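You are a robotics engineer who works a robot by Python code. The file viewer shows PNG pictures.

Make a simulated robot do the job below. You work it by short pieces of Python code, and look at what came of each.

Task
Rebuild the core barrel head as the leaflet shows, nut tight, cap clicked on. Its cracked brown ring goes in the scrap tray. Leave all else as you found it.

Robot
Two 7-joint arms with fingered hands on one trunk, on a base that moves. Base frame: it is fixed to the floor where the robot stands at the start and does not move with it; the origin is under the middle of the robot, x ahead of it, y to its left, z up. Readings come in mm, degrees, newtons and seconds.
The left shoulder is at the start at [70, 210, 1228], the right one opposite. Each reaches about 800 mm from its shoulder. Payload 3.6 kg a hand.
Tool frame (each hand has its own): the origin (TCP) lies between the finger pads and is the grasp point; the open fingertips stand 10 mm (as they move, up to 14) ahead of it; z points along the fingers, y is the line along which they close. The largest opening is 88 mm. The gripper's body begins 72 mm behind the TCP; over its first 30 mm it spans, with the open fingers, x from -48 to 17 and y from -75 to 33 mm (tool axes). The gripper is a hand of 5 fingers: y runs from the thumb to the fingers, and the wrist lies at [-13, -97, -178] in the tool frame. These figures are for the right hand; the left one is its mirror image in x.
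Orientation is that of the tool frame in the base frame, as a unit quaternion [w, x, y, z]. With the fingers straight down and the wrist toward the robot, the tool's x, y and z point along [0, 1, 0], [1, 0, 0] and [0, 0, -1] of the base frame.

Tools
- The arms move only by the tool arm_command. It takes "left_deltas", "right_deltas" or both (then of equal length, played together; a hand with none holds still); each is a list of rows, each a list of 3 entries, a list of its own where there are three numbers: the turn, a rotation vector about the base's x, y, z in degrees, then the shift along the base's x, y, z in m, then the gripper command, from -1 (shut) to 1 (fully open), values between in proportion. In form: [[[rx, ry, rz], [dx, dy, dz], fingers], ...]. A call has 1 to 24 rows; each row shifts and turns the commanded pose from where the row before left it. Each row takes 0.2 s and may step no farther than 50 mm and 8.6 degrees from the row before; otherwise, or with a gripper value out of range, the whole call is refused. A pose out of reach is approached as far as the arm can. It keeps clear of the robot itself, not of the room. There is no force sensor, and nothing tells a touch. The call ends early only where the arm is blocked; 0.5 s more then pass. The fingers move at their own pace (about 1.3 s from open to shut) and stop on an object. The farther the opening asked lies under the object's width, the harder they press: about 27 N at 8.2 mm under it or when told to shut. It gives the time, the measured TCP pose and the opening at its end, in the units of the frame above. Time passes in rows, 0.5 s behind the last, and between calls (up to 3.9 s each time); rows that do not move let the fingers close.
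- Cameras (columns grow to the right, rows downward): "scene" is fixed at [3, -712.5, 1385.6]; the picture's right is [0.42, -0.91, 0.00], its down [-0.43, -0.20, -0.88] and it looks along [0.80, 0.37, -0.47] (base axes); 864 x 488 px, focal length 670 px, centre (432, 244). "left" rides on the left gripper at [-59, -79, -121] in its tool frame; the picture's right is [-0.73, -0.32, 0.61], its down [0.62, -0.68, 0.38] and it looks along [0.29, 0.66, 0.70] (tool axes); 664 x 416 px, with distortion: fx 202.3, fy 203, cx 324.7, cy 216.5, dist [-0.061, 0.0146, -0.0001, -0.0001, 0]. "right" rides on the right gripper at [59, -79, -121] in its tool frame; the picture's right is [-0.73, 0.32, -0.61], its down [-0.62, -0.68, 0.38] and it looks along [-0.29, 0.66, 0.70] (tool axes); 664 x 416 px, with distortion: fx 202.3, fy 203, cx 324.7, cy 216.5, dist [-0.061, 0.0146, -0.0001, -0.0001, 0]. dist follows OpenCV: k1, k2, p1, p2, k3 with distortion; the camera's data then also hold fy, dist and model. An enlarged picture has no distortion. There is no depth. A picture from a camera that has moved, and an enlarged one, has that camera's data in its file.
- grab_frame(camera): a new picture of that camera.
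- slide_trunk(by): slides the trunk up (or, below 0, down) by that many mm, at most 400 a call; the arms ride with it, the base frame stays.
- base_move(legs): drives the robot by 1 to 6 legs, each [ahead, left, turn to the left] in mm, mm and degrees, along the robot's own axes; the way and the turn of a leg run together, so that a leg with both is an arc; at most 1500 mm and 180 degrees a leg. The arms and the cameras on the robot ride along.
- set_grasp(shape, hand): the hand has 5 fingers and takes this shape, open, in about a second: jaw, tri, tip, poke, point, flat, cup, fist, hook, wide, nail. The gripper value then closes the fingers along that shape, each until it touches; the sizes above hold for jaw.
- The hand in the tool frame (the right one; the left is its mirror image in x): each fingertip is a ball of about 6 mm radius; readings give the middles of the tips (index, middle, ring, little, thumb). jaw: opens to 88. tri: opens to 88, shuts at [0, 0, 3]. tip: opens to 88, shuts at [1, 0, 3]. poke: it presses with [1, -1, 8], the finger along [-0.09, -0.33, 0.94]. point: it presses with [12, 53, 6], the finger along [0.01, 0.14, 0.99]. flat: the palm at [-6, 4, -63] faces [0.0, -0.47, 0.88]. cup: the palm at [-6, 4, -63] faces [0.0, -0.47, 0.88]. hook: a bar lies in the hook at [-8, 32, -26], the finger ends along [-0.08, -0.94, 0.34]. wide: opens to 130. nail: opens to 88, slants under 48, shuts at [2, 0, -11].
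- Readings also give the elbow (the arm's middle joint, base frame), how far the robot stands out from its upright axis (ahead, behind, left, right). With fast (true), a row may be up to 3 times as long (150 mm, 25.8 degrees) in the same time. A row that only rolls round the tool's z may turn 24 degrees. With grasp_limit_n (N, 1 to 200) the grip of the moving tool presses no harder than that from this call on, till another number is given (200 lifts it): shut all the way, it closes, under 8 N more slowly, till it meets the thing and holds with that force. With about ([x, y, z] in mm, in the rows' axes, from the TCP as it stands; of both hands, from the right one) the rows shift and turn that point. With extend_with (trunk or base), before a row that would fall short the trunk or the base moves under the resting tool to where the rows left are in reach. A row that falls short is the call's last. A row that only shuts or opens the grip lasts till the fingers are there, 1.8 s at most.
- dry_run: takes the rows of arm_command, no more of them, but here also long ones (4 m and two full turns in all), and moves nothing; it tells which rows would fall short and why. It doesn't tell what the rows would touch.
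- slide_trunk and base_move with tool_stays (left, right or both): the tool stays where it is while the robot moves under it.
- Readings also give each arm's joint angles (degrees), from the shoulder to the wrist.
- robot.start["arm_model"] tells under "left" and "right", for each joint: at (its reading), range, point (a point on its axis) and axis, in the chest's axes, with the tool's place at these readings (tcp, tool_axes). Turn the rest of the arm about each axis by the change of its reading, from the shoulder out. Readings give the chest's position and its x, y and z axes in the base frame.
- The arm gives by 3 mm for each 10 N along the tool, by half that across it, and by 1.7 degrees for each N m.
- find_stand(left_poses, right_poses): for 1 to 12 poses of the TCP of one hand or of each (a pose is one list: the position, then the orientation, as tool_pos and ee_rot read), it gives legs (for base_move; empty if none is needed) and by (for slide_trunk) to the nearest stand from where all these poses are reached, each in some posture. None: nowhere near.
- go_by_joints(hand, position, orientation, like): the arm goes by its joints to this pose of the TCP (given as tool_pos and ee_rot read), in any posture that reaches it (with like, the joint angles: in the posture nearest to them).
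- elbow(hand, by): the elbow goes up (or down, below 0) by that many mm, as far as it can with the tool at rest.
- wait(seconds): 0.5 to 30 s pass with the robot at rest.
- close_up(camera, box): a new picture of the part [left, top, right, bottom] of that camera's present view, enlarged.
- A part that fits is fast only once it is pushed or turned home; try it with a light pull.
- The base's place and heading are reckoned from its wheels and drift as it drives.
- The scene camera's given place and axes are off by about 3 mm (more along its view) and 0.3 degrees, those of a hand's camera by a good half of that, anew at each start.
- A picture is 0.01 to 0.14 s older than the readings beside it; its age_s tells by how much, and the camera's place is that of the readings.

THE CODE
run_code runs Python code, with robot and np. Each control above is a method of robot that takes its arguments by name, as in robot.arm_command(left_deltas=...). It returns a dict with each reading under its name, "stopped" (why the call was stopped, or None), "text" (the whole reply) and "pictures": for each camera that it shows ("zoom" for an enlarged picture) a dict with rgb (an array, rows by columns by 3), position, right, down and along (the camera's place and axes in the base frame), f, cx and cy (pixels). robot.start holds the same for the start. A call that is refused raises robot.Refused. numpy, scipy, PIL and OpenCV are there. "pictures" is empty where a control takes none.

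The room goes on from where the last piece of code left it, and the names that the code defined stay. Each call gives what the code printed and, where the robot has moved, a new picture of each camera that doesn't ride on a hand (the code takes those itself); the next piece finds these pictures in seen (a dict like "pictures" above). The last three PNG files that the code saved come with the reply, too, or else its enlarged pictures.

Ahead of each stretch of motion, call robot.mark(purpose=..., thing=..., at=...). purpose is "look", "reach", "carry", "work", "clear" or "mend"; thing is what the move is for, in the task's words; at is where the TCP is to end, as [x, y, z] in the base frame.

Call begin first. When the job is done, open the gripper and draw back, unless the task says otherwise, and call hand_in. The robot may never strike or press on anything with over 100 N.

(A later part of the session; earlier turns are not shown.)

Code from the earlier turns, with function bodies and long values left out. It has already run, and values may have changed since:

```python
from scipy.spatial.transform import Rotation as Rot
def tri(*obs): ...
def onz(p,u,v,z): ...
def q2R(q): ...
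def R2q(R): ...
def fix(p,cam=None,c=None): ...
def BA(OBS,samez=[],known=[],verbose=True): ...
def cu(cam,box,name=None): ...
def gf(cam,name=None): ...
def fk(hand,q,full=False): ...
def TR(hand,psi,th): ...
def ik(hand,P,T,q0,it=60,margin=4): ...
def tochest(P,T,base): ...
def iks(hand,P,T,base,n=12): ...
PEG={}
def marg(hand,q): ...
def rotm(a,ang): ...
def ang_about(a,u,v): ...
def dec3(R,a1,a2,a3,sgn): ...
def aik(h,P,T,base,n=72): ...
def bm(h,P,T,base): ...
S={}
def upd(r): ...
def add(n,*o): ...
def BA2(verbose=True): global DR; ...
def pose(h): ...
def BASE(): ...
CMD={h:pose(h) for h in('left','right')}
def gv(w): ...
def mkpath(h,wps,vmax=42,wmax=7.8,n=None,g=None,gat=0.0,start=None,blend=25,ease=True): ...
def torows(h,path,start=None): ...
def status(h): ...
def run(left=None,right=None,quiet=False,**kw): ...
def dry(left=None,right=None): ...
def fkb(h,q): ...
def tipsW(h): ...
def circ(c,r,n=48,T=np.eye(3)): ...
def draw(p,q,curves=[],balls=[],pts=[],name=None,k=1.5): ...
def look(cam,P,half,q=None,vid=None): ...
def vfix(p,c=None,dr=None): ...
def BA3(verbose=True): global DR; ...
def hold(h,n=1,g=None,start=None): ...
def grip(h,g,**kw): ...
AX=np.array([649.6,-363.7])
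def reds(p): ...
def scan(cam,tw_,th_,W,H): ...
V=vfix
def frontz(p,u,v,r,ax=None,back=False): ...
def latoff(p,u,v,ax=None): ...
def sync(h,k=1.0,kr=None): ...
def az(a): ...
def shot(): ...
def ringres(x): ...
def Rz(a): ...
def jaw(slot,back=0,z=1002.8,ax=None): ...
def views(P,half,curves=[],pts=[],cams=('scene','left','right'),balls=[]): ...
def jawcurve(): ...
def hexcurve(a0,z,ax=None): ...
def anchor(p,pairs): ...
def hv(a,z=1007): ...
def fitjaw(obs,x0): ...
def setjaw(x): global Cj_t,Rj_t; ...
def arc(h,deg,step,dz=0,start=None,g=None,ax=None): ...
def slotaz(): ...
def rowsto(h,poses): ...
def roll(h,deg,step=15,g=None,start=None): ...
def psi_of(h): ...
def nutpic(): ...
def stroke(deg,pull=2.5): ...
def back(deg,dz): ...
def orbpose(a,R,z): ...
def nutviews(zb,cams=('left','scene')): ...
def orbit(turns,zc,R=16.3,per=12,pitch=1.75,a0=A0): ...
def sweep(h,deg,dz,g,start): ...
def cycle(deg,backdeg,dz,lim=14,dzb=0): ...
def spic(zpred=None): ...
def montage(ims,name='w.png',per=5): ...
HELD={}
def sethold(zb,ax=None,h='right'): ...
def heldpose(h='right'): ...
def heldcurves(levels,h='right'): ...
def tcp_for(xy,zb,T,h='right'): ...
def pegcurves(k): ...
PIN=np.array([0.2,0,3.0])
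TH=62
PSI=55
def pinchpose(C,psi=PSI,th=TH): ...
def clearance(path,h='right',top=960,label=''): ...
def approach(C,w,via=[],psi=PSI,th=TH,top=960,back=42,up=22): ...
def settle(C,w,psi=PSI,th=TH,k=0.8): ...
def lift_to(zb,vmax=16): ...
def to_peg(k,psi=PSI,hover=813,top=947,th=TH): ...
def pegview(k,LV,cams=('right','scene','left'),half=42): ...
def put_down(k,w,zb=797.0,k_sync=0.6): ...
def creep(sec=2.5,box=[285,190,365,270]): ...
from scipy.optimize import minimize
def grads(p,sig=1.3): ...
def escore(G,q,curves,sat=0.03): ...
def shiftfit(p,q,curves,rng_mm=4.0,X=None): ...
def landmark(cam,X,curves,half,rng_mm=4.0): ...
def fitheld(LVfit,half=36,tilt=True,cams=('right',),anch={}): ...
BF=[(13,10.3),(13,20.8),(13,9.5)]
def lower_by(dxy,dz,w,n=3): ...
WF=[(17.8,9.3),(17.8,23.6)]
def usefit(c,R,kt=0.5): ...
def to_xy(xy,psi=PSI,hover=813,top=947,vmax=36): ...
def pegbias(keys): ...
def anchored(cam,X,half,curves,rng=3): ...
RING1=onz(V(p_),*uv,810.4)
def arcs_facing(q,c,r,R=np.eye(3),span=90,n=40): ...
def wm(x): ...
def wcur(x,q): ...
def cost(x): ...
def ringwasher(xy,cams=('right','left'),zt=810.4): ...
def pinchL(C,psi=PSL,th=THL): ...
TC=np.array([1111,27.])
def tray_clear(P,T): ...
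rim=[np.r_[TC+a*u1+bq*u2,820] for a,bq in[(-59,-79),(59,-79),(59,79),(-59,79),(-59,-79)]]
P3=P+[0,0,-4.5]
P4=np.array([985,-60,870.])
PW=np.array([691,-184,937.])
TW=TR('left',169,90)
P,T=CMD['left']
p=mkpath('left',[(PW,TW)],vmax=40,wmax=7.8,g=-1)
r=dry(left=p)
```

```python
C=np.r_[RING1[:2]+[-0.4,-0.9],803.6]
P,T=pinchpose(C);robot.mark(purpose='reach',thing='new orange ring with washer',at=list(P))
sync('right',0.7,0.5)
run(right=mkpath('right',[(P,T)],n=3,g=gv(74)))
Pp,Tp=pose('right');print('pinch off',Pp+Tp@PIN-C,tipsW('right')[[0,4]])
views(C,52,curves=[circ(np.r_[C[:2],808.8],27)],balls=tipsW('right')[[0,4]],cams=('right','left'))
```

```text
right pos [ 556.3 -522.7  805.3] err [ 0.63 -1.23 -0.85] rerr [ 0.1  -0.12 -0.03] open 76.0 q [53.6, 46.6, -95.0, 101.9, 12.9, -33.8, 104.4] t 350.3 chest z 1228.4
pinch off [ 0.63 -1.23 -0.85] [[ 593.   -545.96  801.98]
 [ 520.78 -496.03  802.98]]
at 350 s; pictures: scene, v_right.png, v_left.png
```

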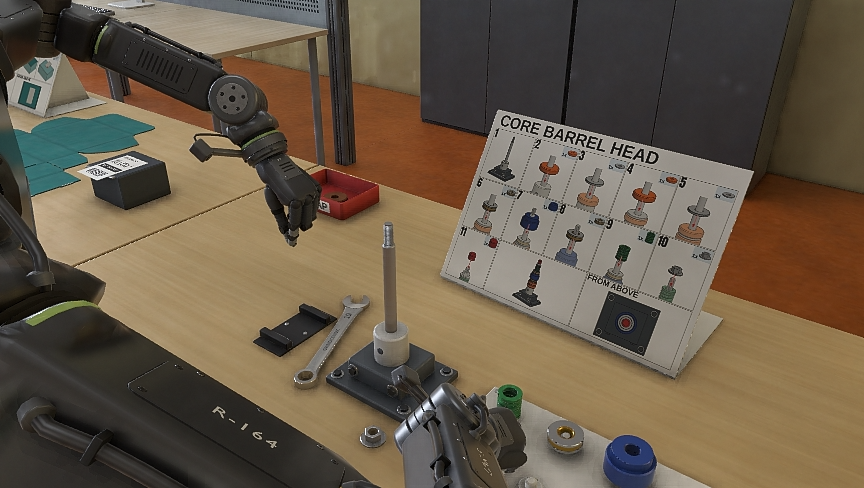

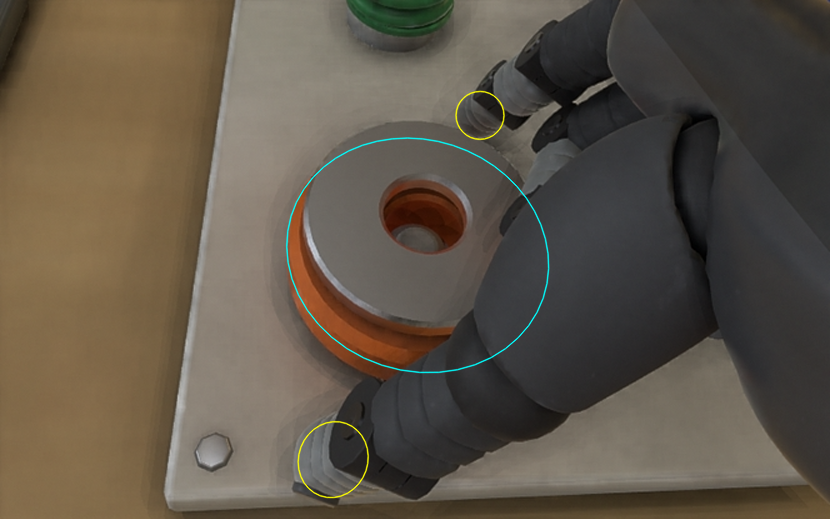

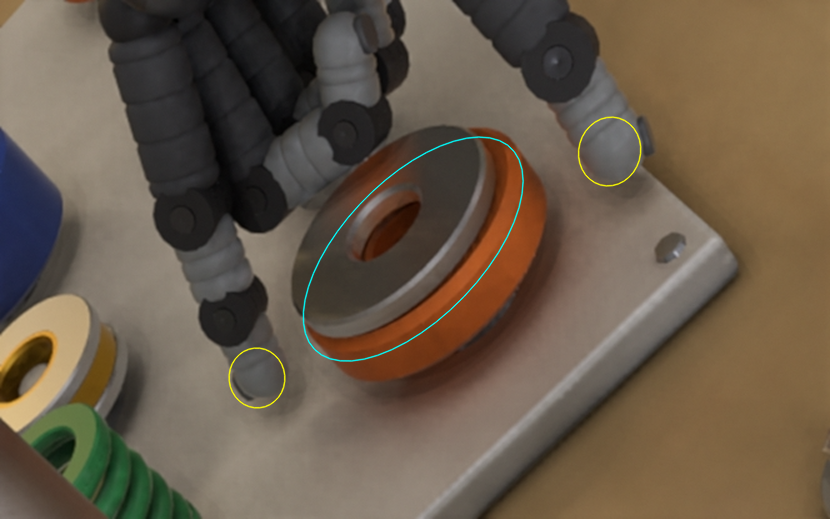

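```python
grip('right',-1,grasp_limit_n=10)
Pp,Tp=pose('right');print('pinch off',Pp+Tp@PIN-C,tipsW('right')[[0,4]])
sethold(797.0,C[:2])
views(C,52,curves=heldcurves(WF),balls=tipsW('right')[[0,4]],cams=('right','left'))
```

```text
right pos [ 556.3 -522.7  805.2] err [ 0.63 -1.23 -0.95] rerr [ 0.07 -0.   -0.12] open 46.3 q [53.6, 46.6, -94.9, 101.9, 12.9, -33.8, 104.4] t 352.5 chest z 1228.4
[[-0.2, 28.9, 3.5], [-6.8, -3.1, -45.2], [-20.2, -5.8, -50.6], [-31.0, -5.4, -55.9], [0.8, -30.9, 2.4]]
pinch off [ 0.63 -1.23 -0.95] [[ 580.78 -538.12  802.  ]
 [ 532.08 -503.42  803.48]]
bottom centre in tool [-1.89 -1.22  8.29]
at 353 s; pictures: scene, v_right.png, v_left.png
```

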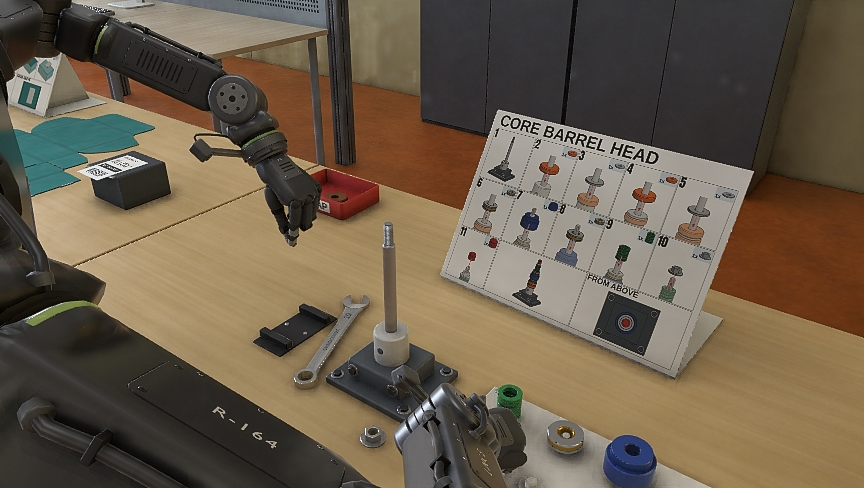

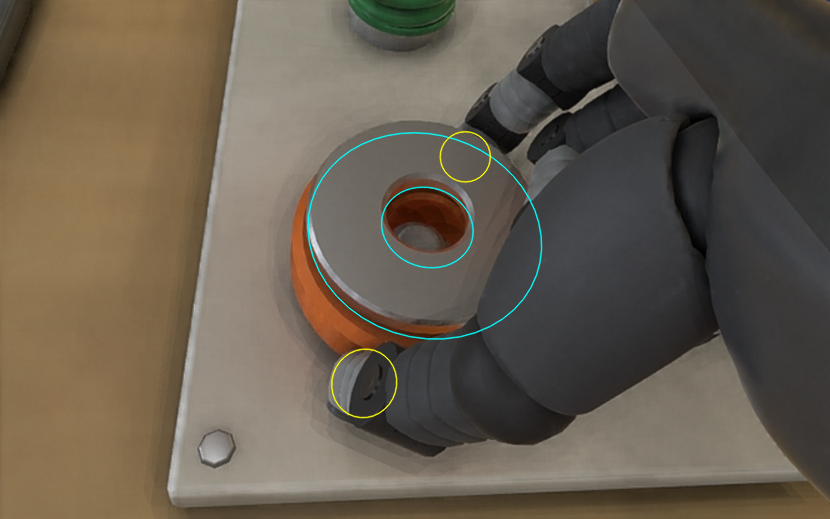

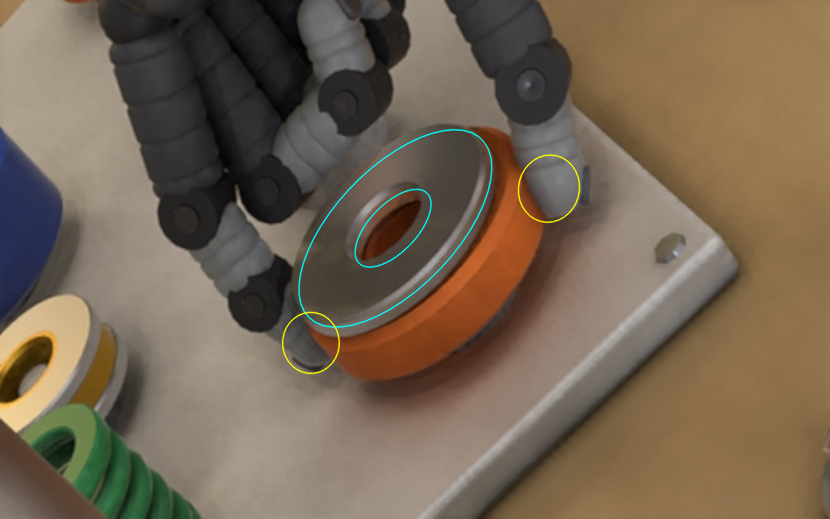

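```python
def to_spindle(hover=1030,top=866,vmax=36,first=22):
    P0,T=CMD['right'];P1,_=tcp_for(AX,hover,T);d=P1-P0;d[2]=0;L=np.linalg.norm(d);d/=L
    p=mkpath('right',[(P0+[0,0,first],T)],vmax=12,n=2)
    p+=mkpath('right',[(P0+[0,0,first+25],T),(P1-d*70+[0,0,10],T),(P1-d*12+[0,0,9],T),(P1,T)],vmax=vmax,start=p[-1][:2])
    clearance(p,top=top);robot.mark(purpose='carry',thing=THING,at=list(tcp_for(AX,ZB,T)[0]));return p
THING='new orange ring with washer';ZB=865.5
p=to_spindle();run(right=p);print(S['right_fingertips'])
stud=[circ(np.r_[AX,1021.7],4.6),circ(np.r_[AX,993],8)]
views(np.r_[AX,1028],45,curves=heldcurves(WF)+stud)
```

```text
clear  {'cam': 134, 'brk': 154, 'wrist': 161, 'base': 120, 'body': 77, 'palm': 49, 'thenar': 77, 'thumb': 7, 'index': 7}
right pos [ 649.8 -365.3 1037.7] err [ 0.48  0.92 -0.5 ] rerr [ 0.07 -0.   -0.12] open 46.0 q [80.9, 22.7, -87.6, 114.7, 41.1, -71.5, 108.2] t 355.5 chest z 1226.4
[[-0.2, 28.9, 3.5], [-7.1, -1.9, -50.2], [-21.3, -4.0, -54.6], [-30.2, -5.0, -58.5], [-0.7, -30.0, 1.9]]
at 356 s; pictures: scene, v_scene.png, v_left.png, v_right.png
```

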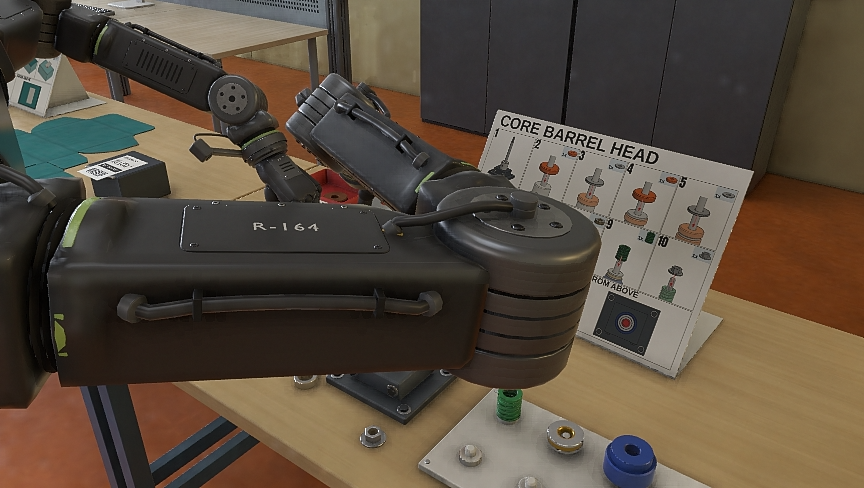

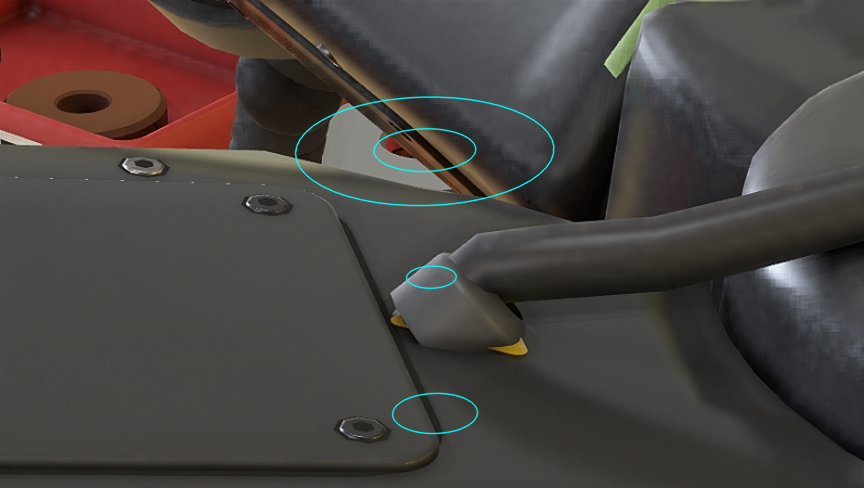

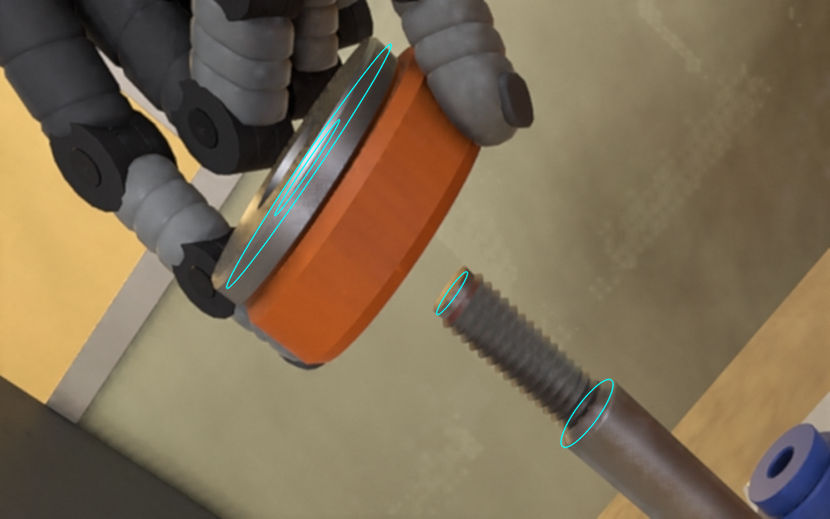

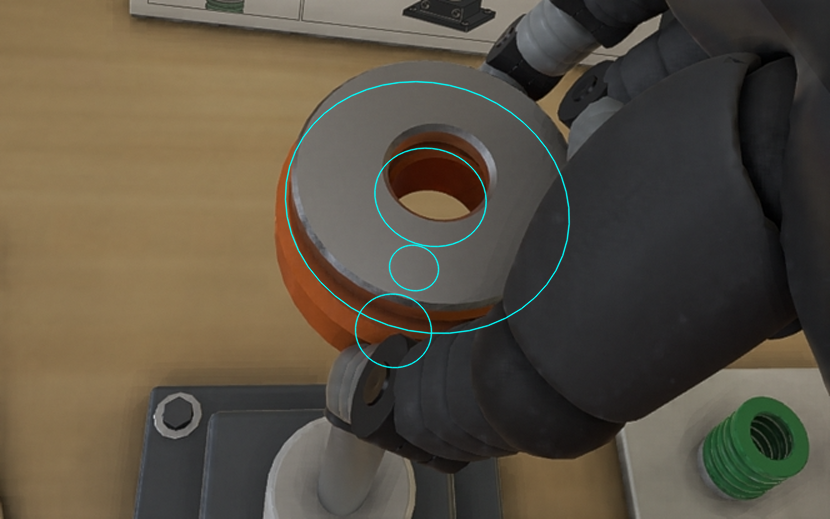

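```python
def gens(q,c,r,z0,z1,R=np.eye(3),n=12):
    """silhouette generator lines of a cylinder"""
    ax=R[:,2];d=q['position']-c;d=d-ax*(d@ax);D=np.linalg.norm(d);u=d/D;v=np.cross(ax,u);s=r/D;k=np.sqrt(1-s*s)
    return [c+r*(s*u+sg*k*v)+np.linspace(z0,z1,n)[:,None]*ax for sg in(1,-1)]
def studcur(q,zlo=965):
    c=np.r_[AX,0];return gens(q,c,8,zlo,992,n=20)+[arcs_facing(q,np.r_[AX,1021.7],4.6,span=180),arcs_facing(q,np.r_[AX,993.3],8,span=85)]
def stackcur(q,c,R,kind,wo=(0,0)):
    out=[];A=lambda z,r,sp=80,cc=c:arcs_facing(q,cc+R@[0,0,z],r,R,span=sp);side=q['cam']=='left'
    if kind=='rw':
        cw=c+R@[wo[0],wo[1],0]
        if side: out=[A(1.6,27),A(11.8,27),A(0,25.4,60),A(14.0,24.3,80,cw),A(17.2,24.3,80,cw)]+gens(q,c,27,1.6,11.8,R,6)[:1]+gens(q,c,27,1.6,11.8,R,6)[1:]
        else: out=[circ(cw+R@[0,0,17.9],9.3,48,R),circ(cw+R@[0,0,17.9],23.6,72,R),A(1.6,27,90),A(11.8,27,90)]
    if kind=='bearing':
        if side: out=[A(0.4,21.2),A(3.6,21.2),A(9.4,21.2),A(12.6,21.2)]+gens(q,c,21.2,0.4,12.6,R,8)
        else: out=[circ(c+R@[0,0,z],r,60,R) for z,r in BF]+[A(0.4,21.2,80)]
    if kind=='blue':
        if side: out=[A(1.2,28),A(23,28),A(32,23)]+gens(q,c,28,1.2,23,R,12)
        else: out=[circ(c+R@[0,0,33.2],9.4,48,R),circ(c+R@[0,0,33.2],22,60,R),A(1.2,28,85),A(23,28,100)]
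    return out
def fitstack(kind,half=44,zc=8,n=24,sig=(2,2,1.5,4,4),zlo=965,anchor=None):
    c0,R0=heldpose();data=[]
    for cam in ('right','left'):
        X=c0+[0,0,zc] if cam=='right' else np.r_[AX,(c0[2]+zc+ 1000)/2]
        p=look(cam,X,half if cam=='right' else half+6);q=V(p);q['cam']=cam
        if cam=='left':
            q,d,s=shiftfit(p,q,studcur(q,zlo),4,np.r_[AX,1010]);print('left anchor',d,round(s,2))
        data.append((p,q,grads(p)))
    def mod(x): 
        R=Rot.from_rotvec(np.radians([x[3],x[4],0])).as_matrix()@R0;return c0+R0@[0,0,zc]+x[:3]-R@[0,0,zc],R
    def cost(x):
        c,R=mod(x);return -sum(escore(G,q,stackcur(q,c,R,kind,x[5:7])) for p,q,G in data)+0.01*(x[5]**2+x[6]**2)
    rng=np.random.default_rng(1);sg=np.r_[sig,0.6,0.6];X0=rng.normal(size=(1500,7))*sg;cs=np.array([cost(x) for x in X0]);best=None
    for x0 in X0[np.argsort(cs)[:8]]:
        s=minimize(cost,x0,method='Nelder-Mead',options=dict(xatol=.03,fatol=1e-4,maxfev=700,initial_simplex=x0+np.r_[np.zeros((1,7)),np.diag([.5,.5,.5,2,2,.4,.4])]))
        if best is None or s.fun<best.fun: best=s
    x=best.x;c,R=mod(x);print('fit',x,'score',round(-best.fun,2),'bottom centre - axis',c[:2]-AX,'z',round(c[2],1),'axis',R[:,2])
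    for p,q,G in data: draw(p,q,curves=stackcur(q,c,R,kind,x[5:7])+(studcur(q,zlo) if p['cam']=='left' else []),name='f_'+p['cam']+'.png',k=1.25)
    return c,R,x
c,R,x=fitstack('rw')
```

```text
left anchor [-0.65 -1.05] 0.53
fit [ 1.06 -2.26  3.19 -6.67  0.93  1.22 -0.4 ] score 0.99 bottom centre - axis [ 1.41 -2.26] z 1032.7 axis [0.02 0.12 0.99]
at 356 s; pictures: f_right.png, f_left.png
```

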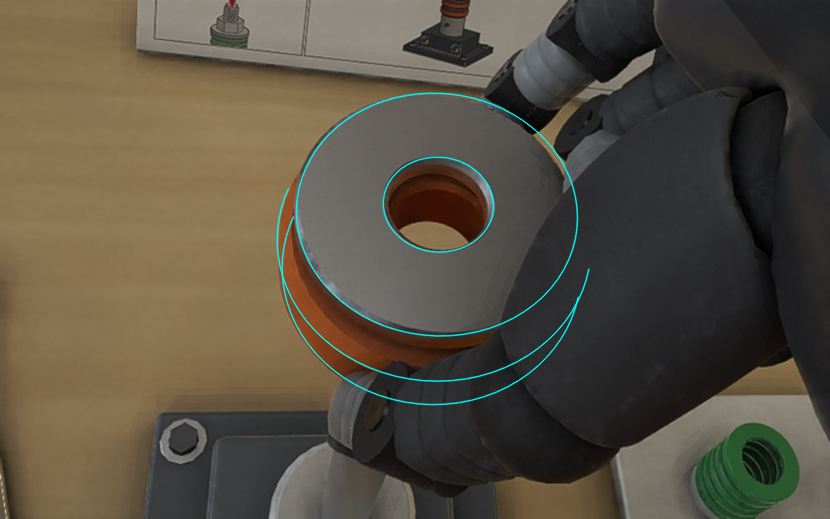

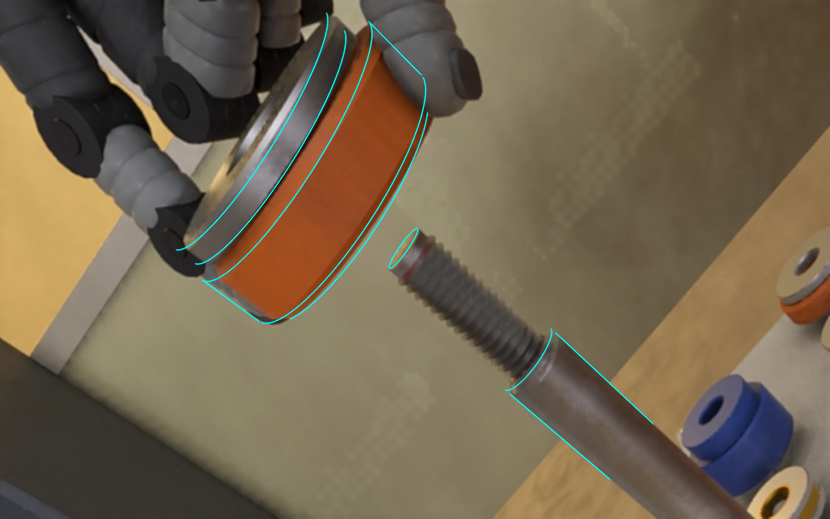

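```python
def setfit(c,R):
    P,T=pose('right');HELD['right']=(T.T@(c-P),T.T@R)
def level_T(k=0.7):
    c,R=heldpose();n=R[:,2];rv=np.cross(n,[0,0,1]);y=CMD['right'][1][:,1];rv=y*(rv@y)
    return Rot.from_rotvec(k*rv).as_matrix()@CMD['right'][1]
setfit(c+[-0.5,0,0],R)
sync('right',0.6,0.3);T=level_T(0.7);print('theta',np.degrees(np.arcsin(-T[2,2])),[bm('right',tcp_for(AX,z,T)[0],T,BASE()) for z in(1025,950,866)])
Pa,_=tcp_for(AX,1027,T);Pb,_=tcp_for(AX,1001,T)
p=mkpath('right',[(Pa,T)],n=2);p+=mkpath('right',[(Pb,T)],vmax=10,start=p[-1][:2])
run(right=p);print(S['right_fingertips'])
views(np.r_[AX,1010],40,curves=heldcurves(WF)+stud,cams=('right','left'))
```

```text
theta 57.79779080684532 [28, 29, 31]
right pos [ 649.3 -362.7 1006.4] err [0.62 0.63 0.44] rerr [-0.04  0.25  0.09] open 45.8 q [75.4, 24.4, -89.5, 114.5, 33.7, -65.8, 111.3] t 357.3 chest z 1229.2
[[-0.2, 28.9, 3.5], [-7.1, -1.9, -50.2], [-21.3, -4.0, -54.6], [-30.2, -5.0, -58.5], [0.2, -30.0, 1.3]]
at 357 s; pictures: scene, v_right.png, v_left.png
```

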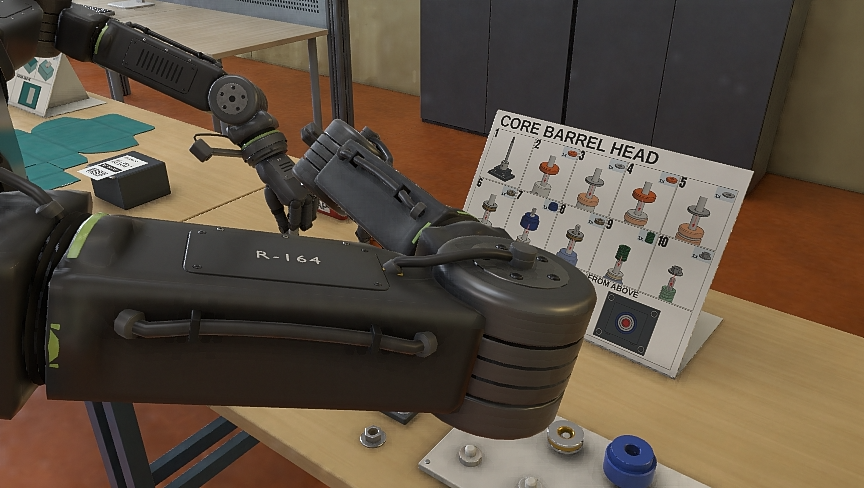

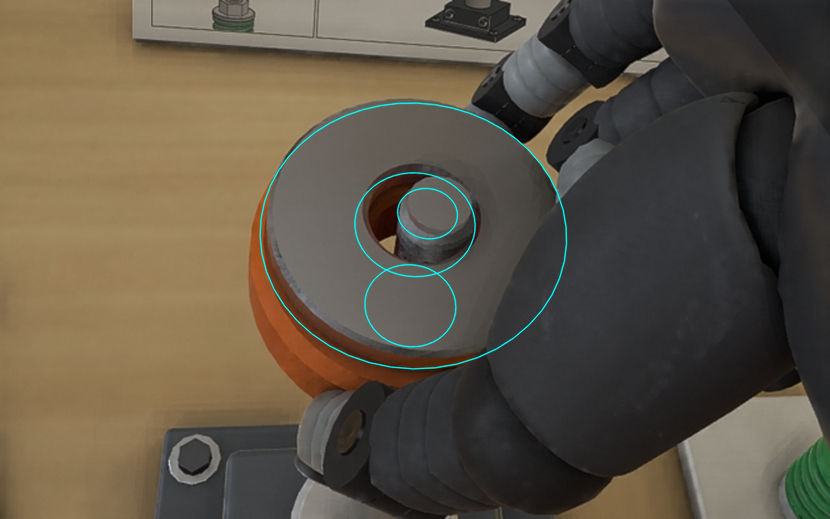

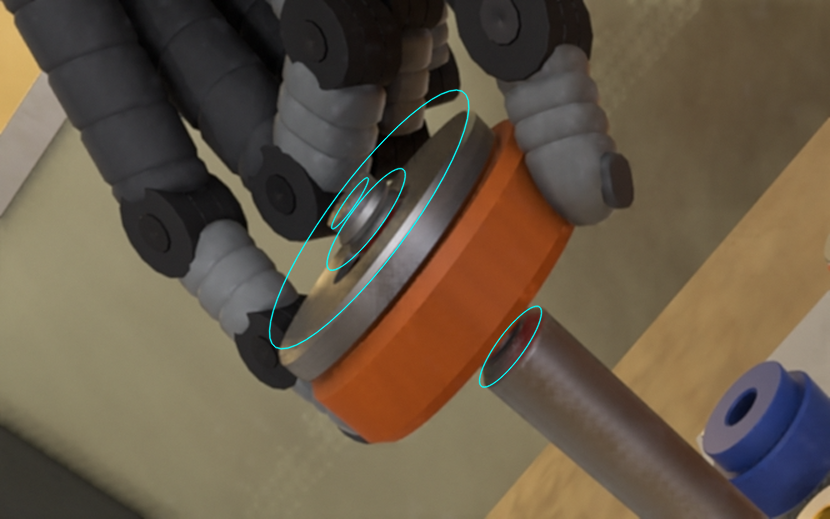

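```python
def studcur(q,zlo=965,zhi=992):
    c=np.r_[AX,0];return gens(q,c,8,zlo,zhi,n=20)+[arcs_facing(q,np.r_[AX,1021.7],4.6,span=180),arcs_facing(q,np.r_[AX,993.3],8,span=85)]
def holefit(ztop,rh=9.3,ro=23.6,half=34):
    """right camera: stud top and the top face of the held part, gives the part's offset from the axis"""
    p=look('right',np.r_[AX,ztop],half);q=V(p)
    sc=[circ(np.r_[AX,1021.7],4.2),circ(np.r_[AX,1020.8],5.0)]
    r,d,s=shiftfit(p,q,sc,3.5,np.r_[AX,1021.7]);G=grads(p);_,R=heldpose()
    cur=lambda a,b:[circ([AX[0]+a,AX[1]+b,ztop],rh,48,R),circ([AX[0]+a,AX[1]+b,ztop],ro,72,R)]
    g=np.arange(-4,4.1,0.2);M=np.array([[escore(G,r,cur(a,b)) for a in g] for b in g]);i,j=np.unravel_index(M.argmax(),M.shape)
    print('stud shift',d,round(s,2),'part off axis',(round(g[j],1),round(g[i],1)),round(M.max(),2));draw(p,r,curves=sc+cur(g[j],g[i]),name='w.png',k=1.25);return np.array([g[j],g[i]])
c,R,x=fitstack('rw',sig=(2,2,2.5,4,4))
off=holefit(c[2]+17.9)
```

```text
left anchor [-1.84 -2.3 ] 0.59
fit [ 2.21 -1.09 -3.77  4.94 -1.83  1.72  0.17] score 1.05 bottom centre - axis [3.06 0.23] z 997.7 axis [-0.05 -0.03  1.  ]
stud shift [ 1.72 -2.21] 0.53 part off axis (np.float64(2.0), np.float64(1.8)) 0.58
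at 357 s; pictures: f_right.png, f_left.png, w.png
```

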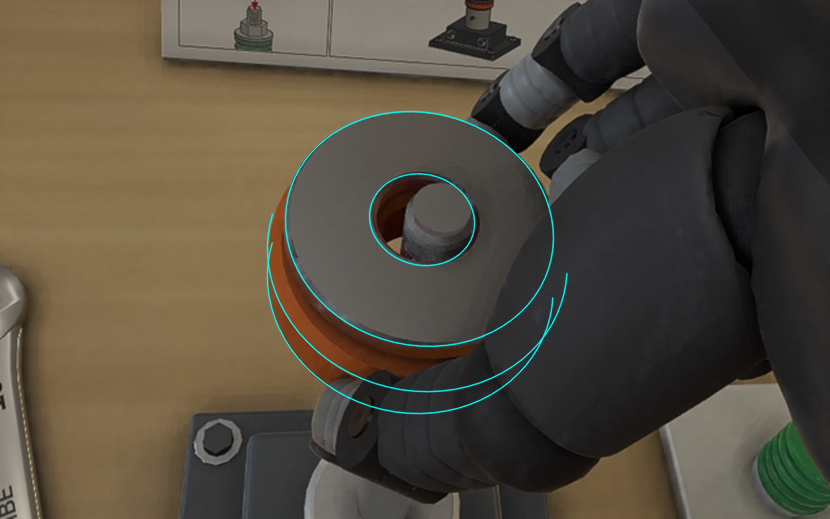

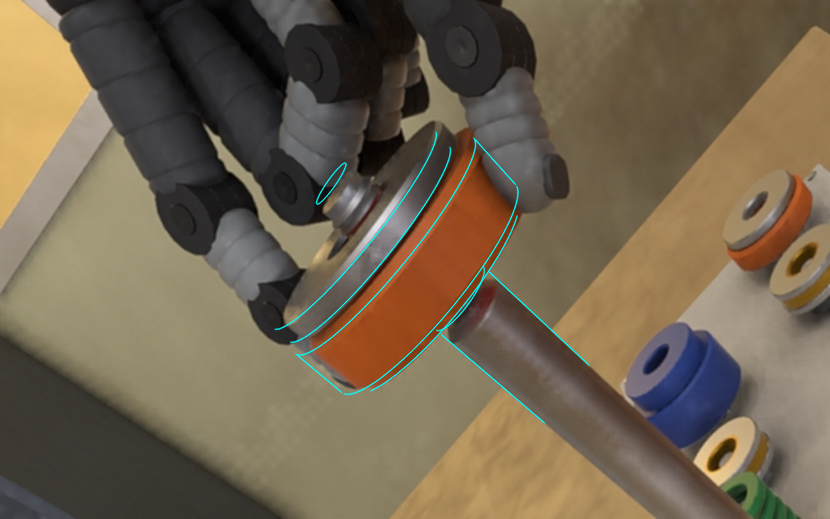

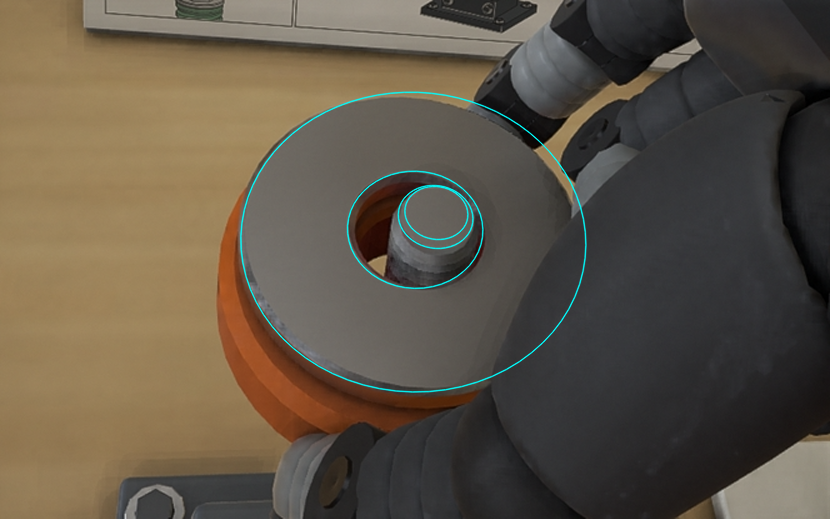

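```python
P,T=CMD['right'];P1=P+[-1.5,-1.6,-1]
p=[(P1,T,-1)]+mkpath('right',[(P1+[0,0,-30],T)],vmax=8,start=(P1,T))
run(right=p);print(S['right_fingertips'])
c,_=heldpose();print(c)
views(np.r_[AX,985],42,curves=heldcurves(WF)+stud,cams=('right','left'))
```

```text
right pos [ 648.1 -366.5  975.4] err [ 0.92 -1.57  0.44] rerr [ 0.04  0.17 -0.03] open 46.8 q [71.5, 24.8, -91.0, 113.1, 29.1, -63.6, 111.6] t 358.9 chest z 1229.0
[[-0.5, 30.3, 3.6], [-7.1, -1.9, -50.2], [-21.3, -4.0, -54.6], [-30.2, -5.0, -58.5], [0.2, -30.0, 1.3]]
[ 649.   -366.86  970.44]
at 359 s; pictures: scene, v_right.png, v_left.png
```

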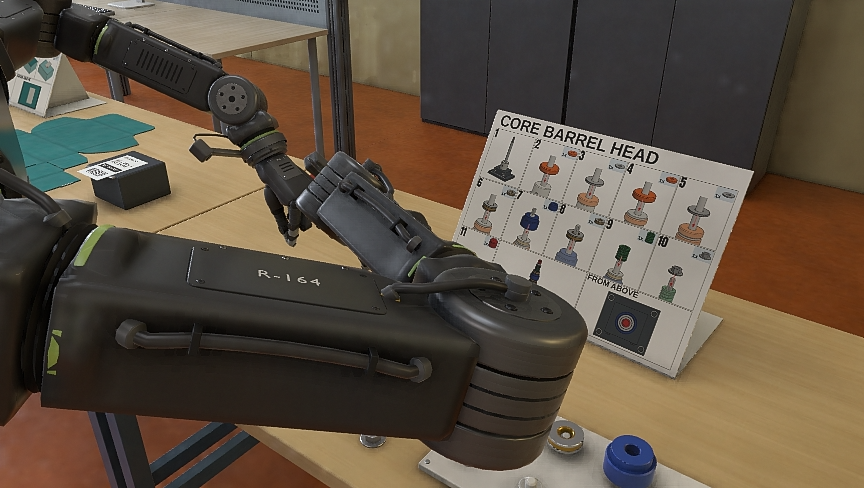

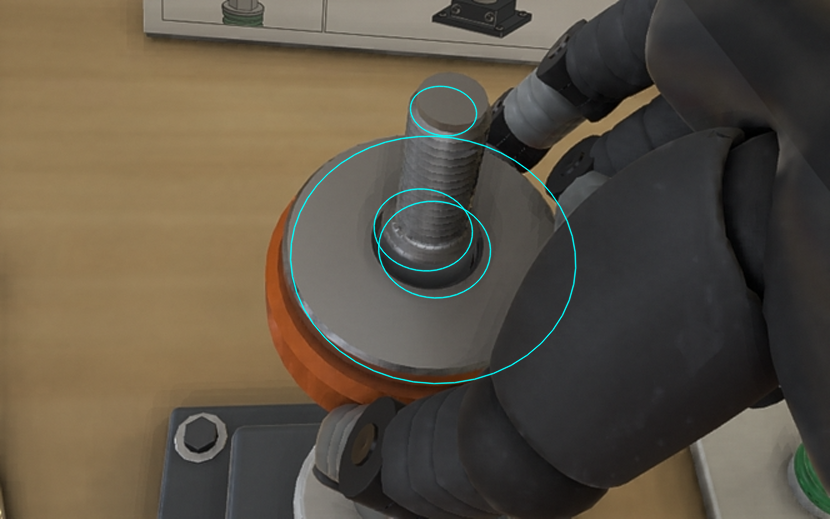

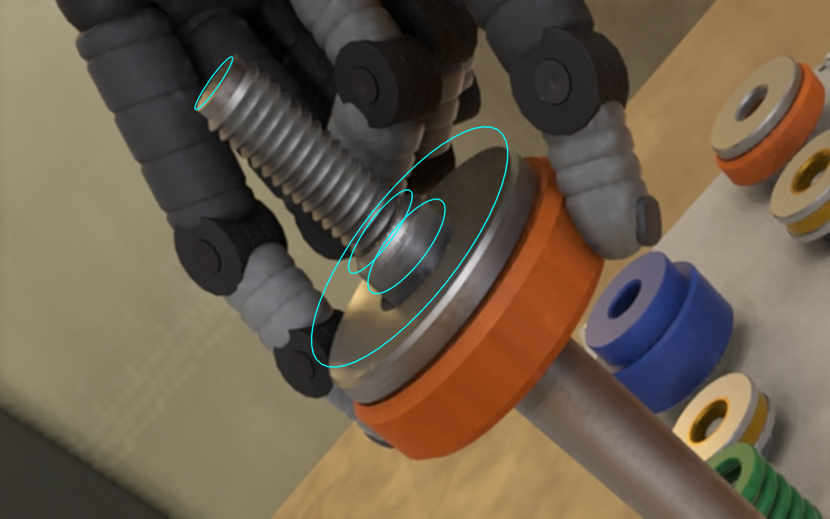

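```python
P,T=CMD['right'];P1=np.array([P[0]-0.5,P[1]+1.2,874.2])
p=mkpath('right',[(P1+[0,0,10],T)],vmax=20);p+=mkpath('right',[(P1,T)],n=2,start=p[-1][:2]);e=p[-1];p+=[e,(e[0],e[1],gv(76))]
run(right=p)
def stackrings(top):
    L=[(865.5,20),(867.1,27),(877.3,27),(882.8,24.3),(885,27),(895.2,27),(900.6,24.3),(914,21.2),(915.5,28),(937.5,28),(946.5,23),(960,21.2),(995,15)]
    return [circ(np.r_[AX,z],r) for z,r in L if z<=top]
views(np.r_[AX,875],55,curves=stackrings(884),cams=('right','left'))
```

```text
right pos [ 646.2 -364.3  873.6] err [-0.48 -0.57 -0.6 ] rerr [ 0.04  0.17 -0.03] open 76.6 q [61.0, 22.7, -95.9, 103.0, 15.7, -54.6, 114.5] t 362.5 chest z 1228.4
at 362 s; pictures: scene, v_right.png, v_left.png
```

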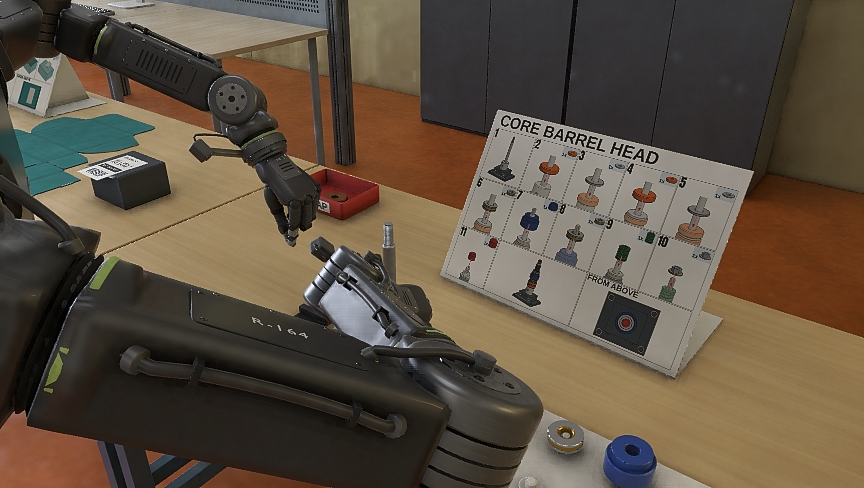

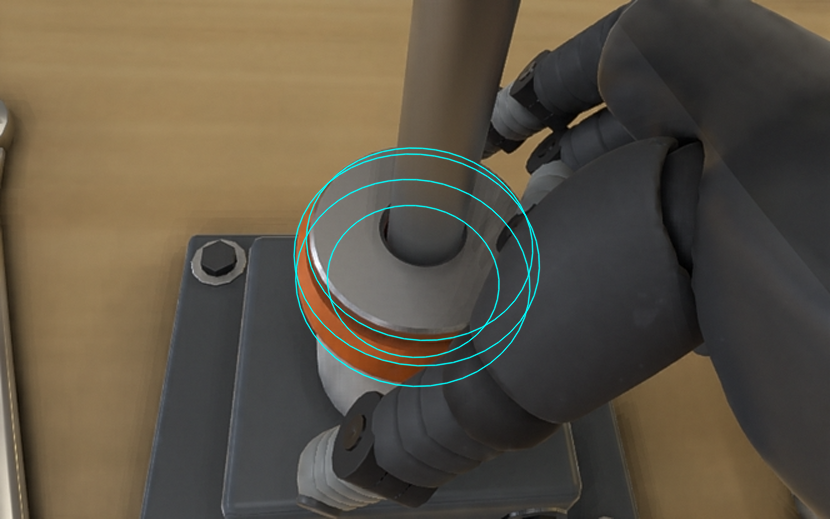

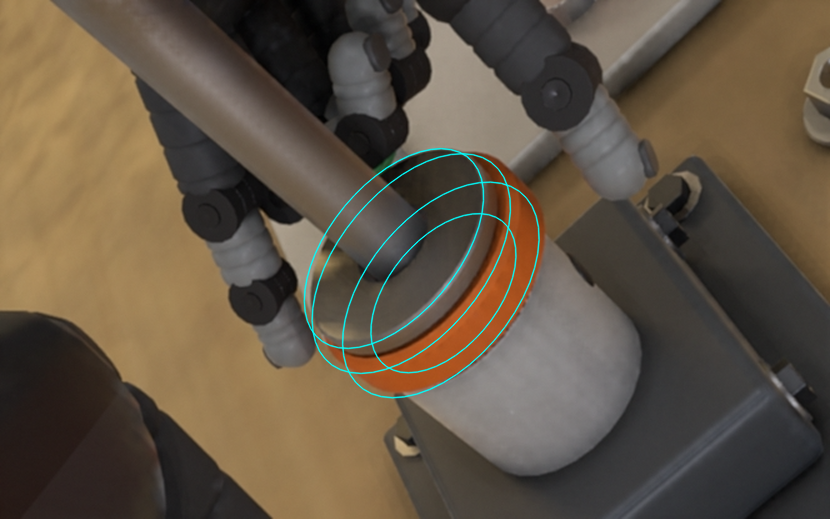

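```python
def to_pick(C,w,top,up=22,psi=PSI,th=TH,zvia=880):
    P0,T0=CMD['right'];P,T=pinchpose(C,psi,th);b=P0-58*az(55)+[0,0,6]
    pre=P+[0,0,up];d=pre-b;d[2]=0;d/=np.linalg.norm(d);v=pre-25*d;v[2]=max(zvia-15,pre[2]+25)
    p=mkpath('right',[(b,T0),(v,T),(pre,T)],vmax=40,g=gv(w),gat=0.3);clearance(p,top=top)
    robot.mark(purpose='reach',thing=THING,at=list(P));return p
THING='second orange ring with washer';C=np.r_[PEG['N4'],803.6]
p=to_pick(C,76,884);run(right=p)
def pegfit(k,zt,rh,ro,half=36):
    p=look('right',np.r_[PEG[k],zt],half);q=V(p);G=grads(p)
    cur=lambda a,b:[circ([PEG[k][0]+a,PEG[k][1]+b,zt],r,72) for r in (rh,ro)]
    g=np.arange(-6,6.1,0.3);M=np.array([[escore(G,q,cur(a,b)) for a in g] for b in g]);i,j=np.unravel_index(M.argmax(),M.shape)
    print('part off peg (camera frame)',(round(g[j],1),round(g[i],1)),round(M.max(),2));draw(p,q,curves=cur(g[j],g[i]),balls=tipsW('right')[[0,4]],name='w.png',k=1.25);return np.array([g[j],g[i]])
o=pegfit('N4',814.9,9.3,23.6,45)
pegbias([('N2','empty'),('F4','empty'),('N1','empty')]) if False else None
a=cu('left',[200,60,420,200],'l.png')
```

```text
clear  {'cam': 59, 'brk': 87, 'wrist': 104, 'base': 78, 'body': 50, 'palm': 28, 'thenar': 49, 'thumb': 16, 'index': 11}
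right pos [ 509.1 -756.8  828.1] err [-0.08 -1.39 -0.05] rerr [ 0.05 -0.02 -0.02] open 76.6 q [88.6, 47.1, -144.4, 70.0, 43.8, 14.6, 98.0] t 365.9 chest z 1228.0
part off peg (camera frame) (np.float64(0.9), np.float64(-1.8)) 0.59
at 366 s; pictures: scene, w.png, l.png
```

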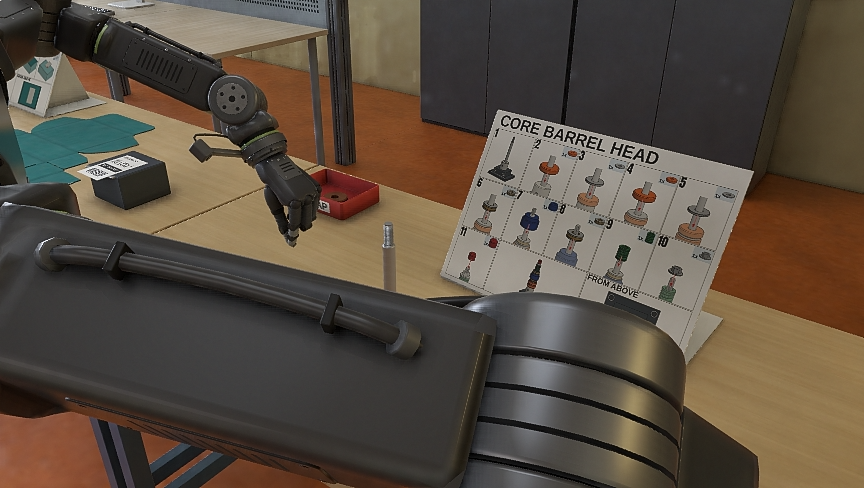

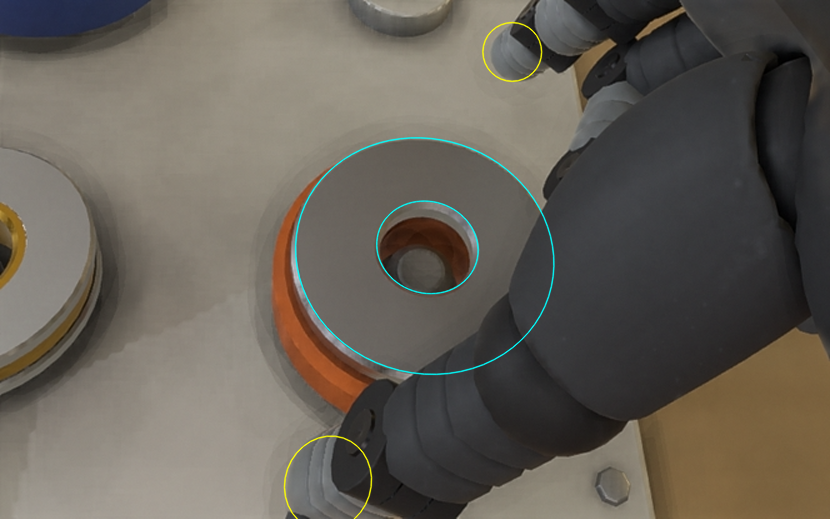

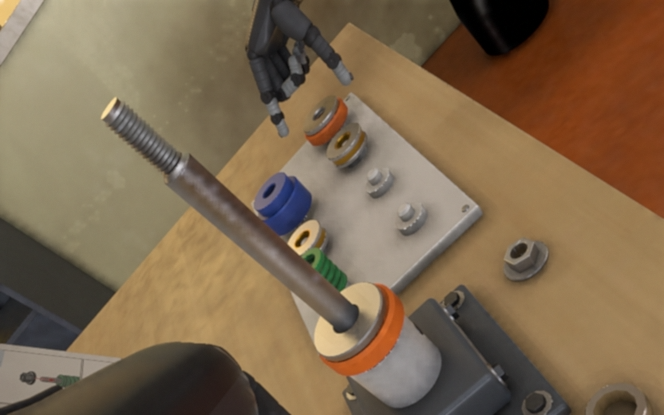

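```python
CB_=np.array([2.0,-1.0])
C=np.r_[PEG['N4']+o-CB_+0.5*az(55)[:2],803.9]
sync('right',0.6,0.5);P,T=pinchpose(C)
run(right=mkpath('right',[(P,T)],n=3))
grip('right',-1,grasp_limit_n=10)
Pp,Tp=pose('right');print('pinch off',Pp+Tp@PIN-C,tipsW('right')[[0,4]])
sethold(797.0,C[:2]-0.5*az(55)[:2])
if 42<S['right_opening']<52:
    ZB=883.5;p=to_spindle(top=884);run(right=p);print(S['right_fingertips'])
views(np.r_[AX,1028],45,curves=heldcurves(WF)+stud,cams=('right','left'))
```

```text
right pos [ 509.7 -756.7  804.9] err [ 1.33 -0.9  -1.55] rerr [ 0.06 -0.04  0.03] open 76.6 q [81.2, 47.0, -136.9, 65.3, 36.2, 14.7, 102.0] t 367.0 chest z 1230.3
right pos [ 509.7 -756.5  804.7] err [ 1.33 -0.7  -1.75] rerr [-0.05 -0.07 -0.04] open 49.6 q [81.2, 47.0, -136.8, 65.4, 36.3, 14.6, 101.9] t 368.8 chest z 1230.2
[[0.1, 31.2, 3.9], [-6.8, -2.8, -42.1], [-20.8, -6.0, -49.4], [-30.5, -7.2, -54.2], [0.2, -29.2, 2.9]]
pinch off [ 1.33 -0.7  -1.76] [[ 536.35 -772.85  801.35]
 [ 486.68 -738.48  802.19]]
bottom centre in tool [-2.82 -1.5   7.22]
clear  {'cam': 144, 'brk': 153, 'wrist': 160, 'base': 119, 'body': 76, 'palm': 47, 'thenar': 76, 'thumb': 7, 'index': 7}
right pos [ 651.4 -364.3 1035. ] err [ 1.08  0.99 -2.7 ] rerr [-0.1   0.03 -0.03] open 47.6 q [101.9, 19.2, -109.6, 114.0, 46.0, -56.7, 125.0] t 373.7 chest z 1227.1
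[[0.4, 29.9, 2.4], [-6.9, -2.4, -49.2], [-20.9, -4.2, -53.9], [-31.1, -4.7, -58.5], [0.2, -29.2, 2.9]]
at 374 s; pictures: scene, v_right.png, v_left.png
```

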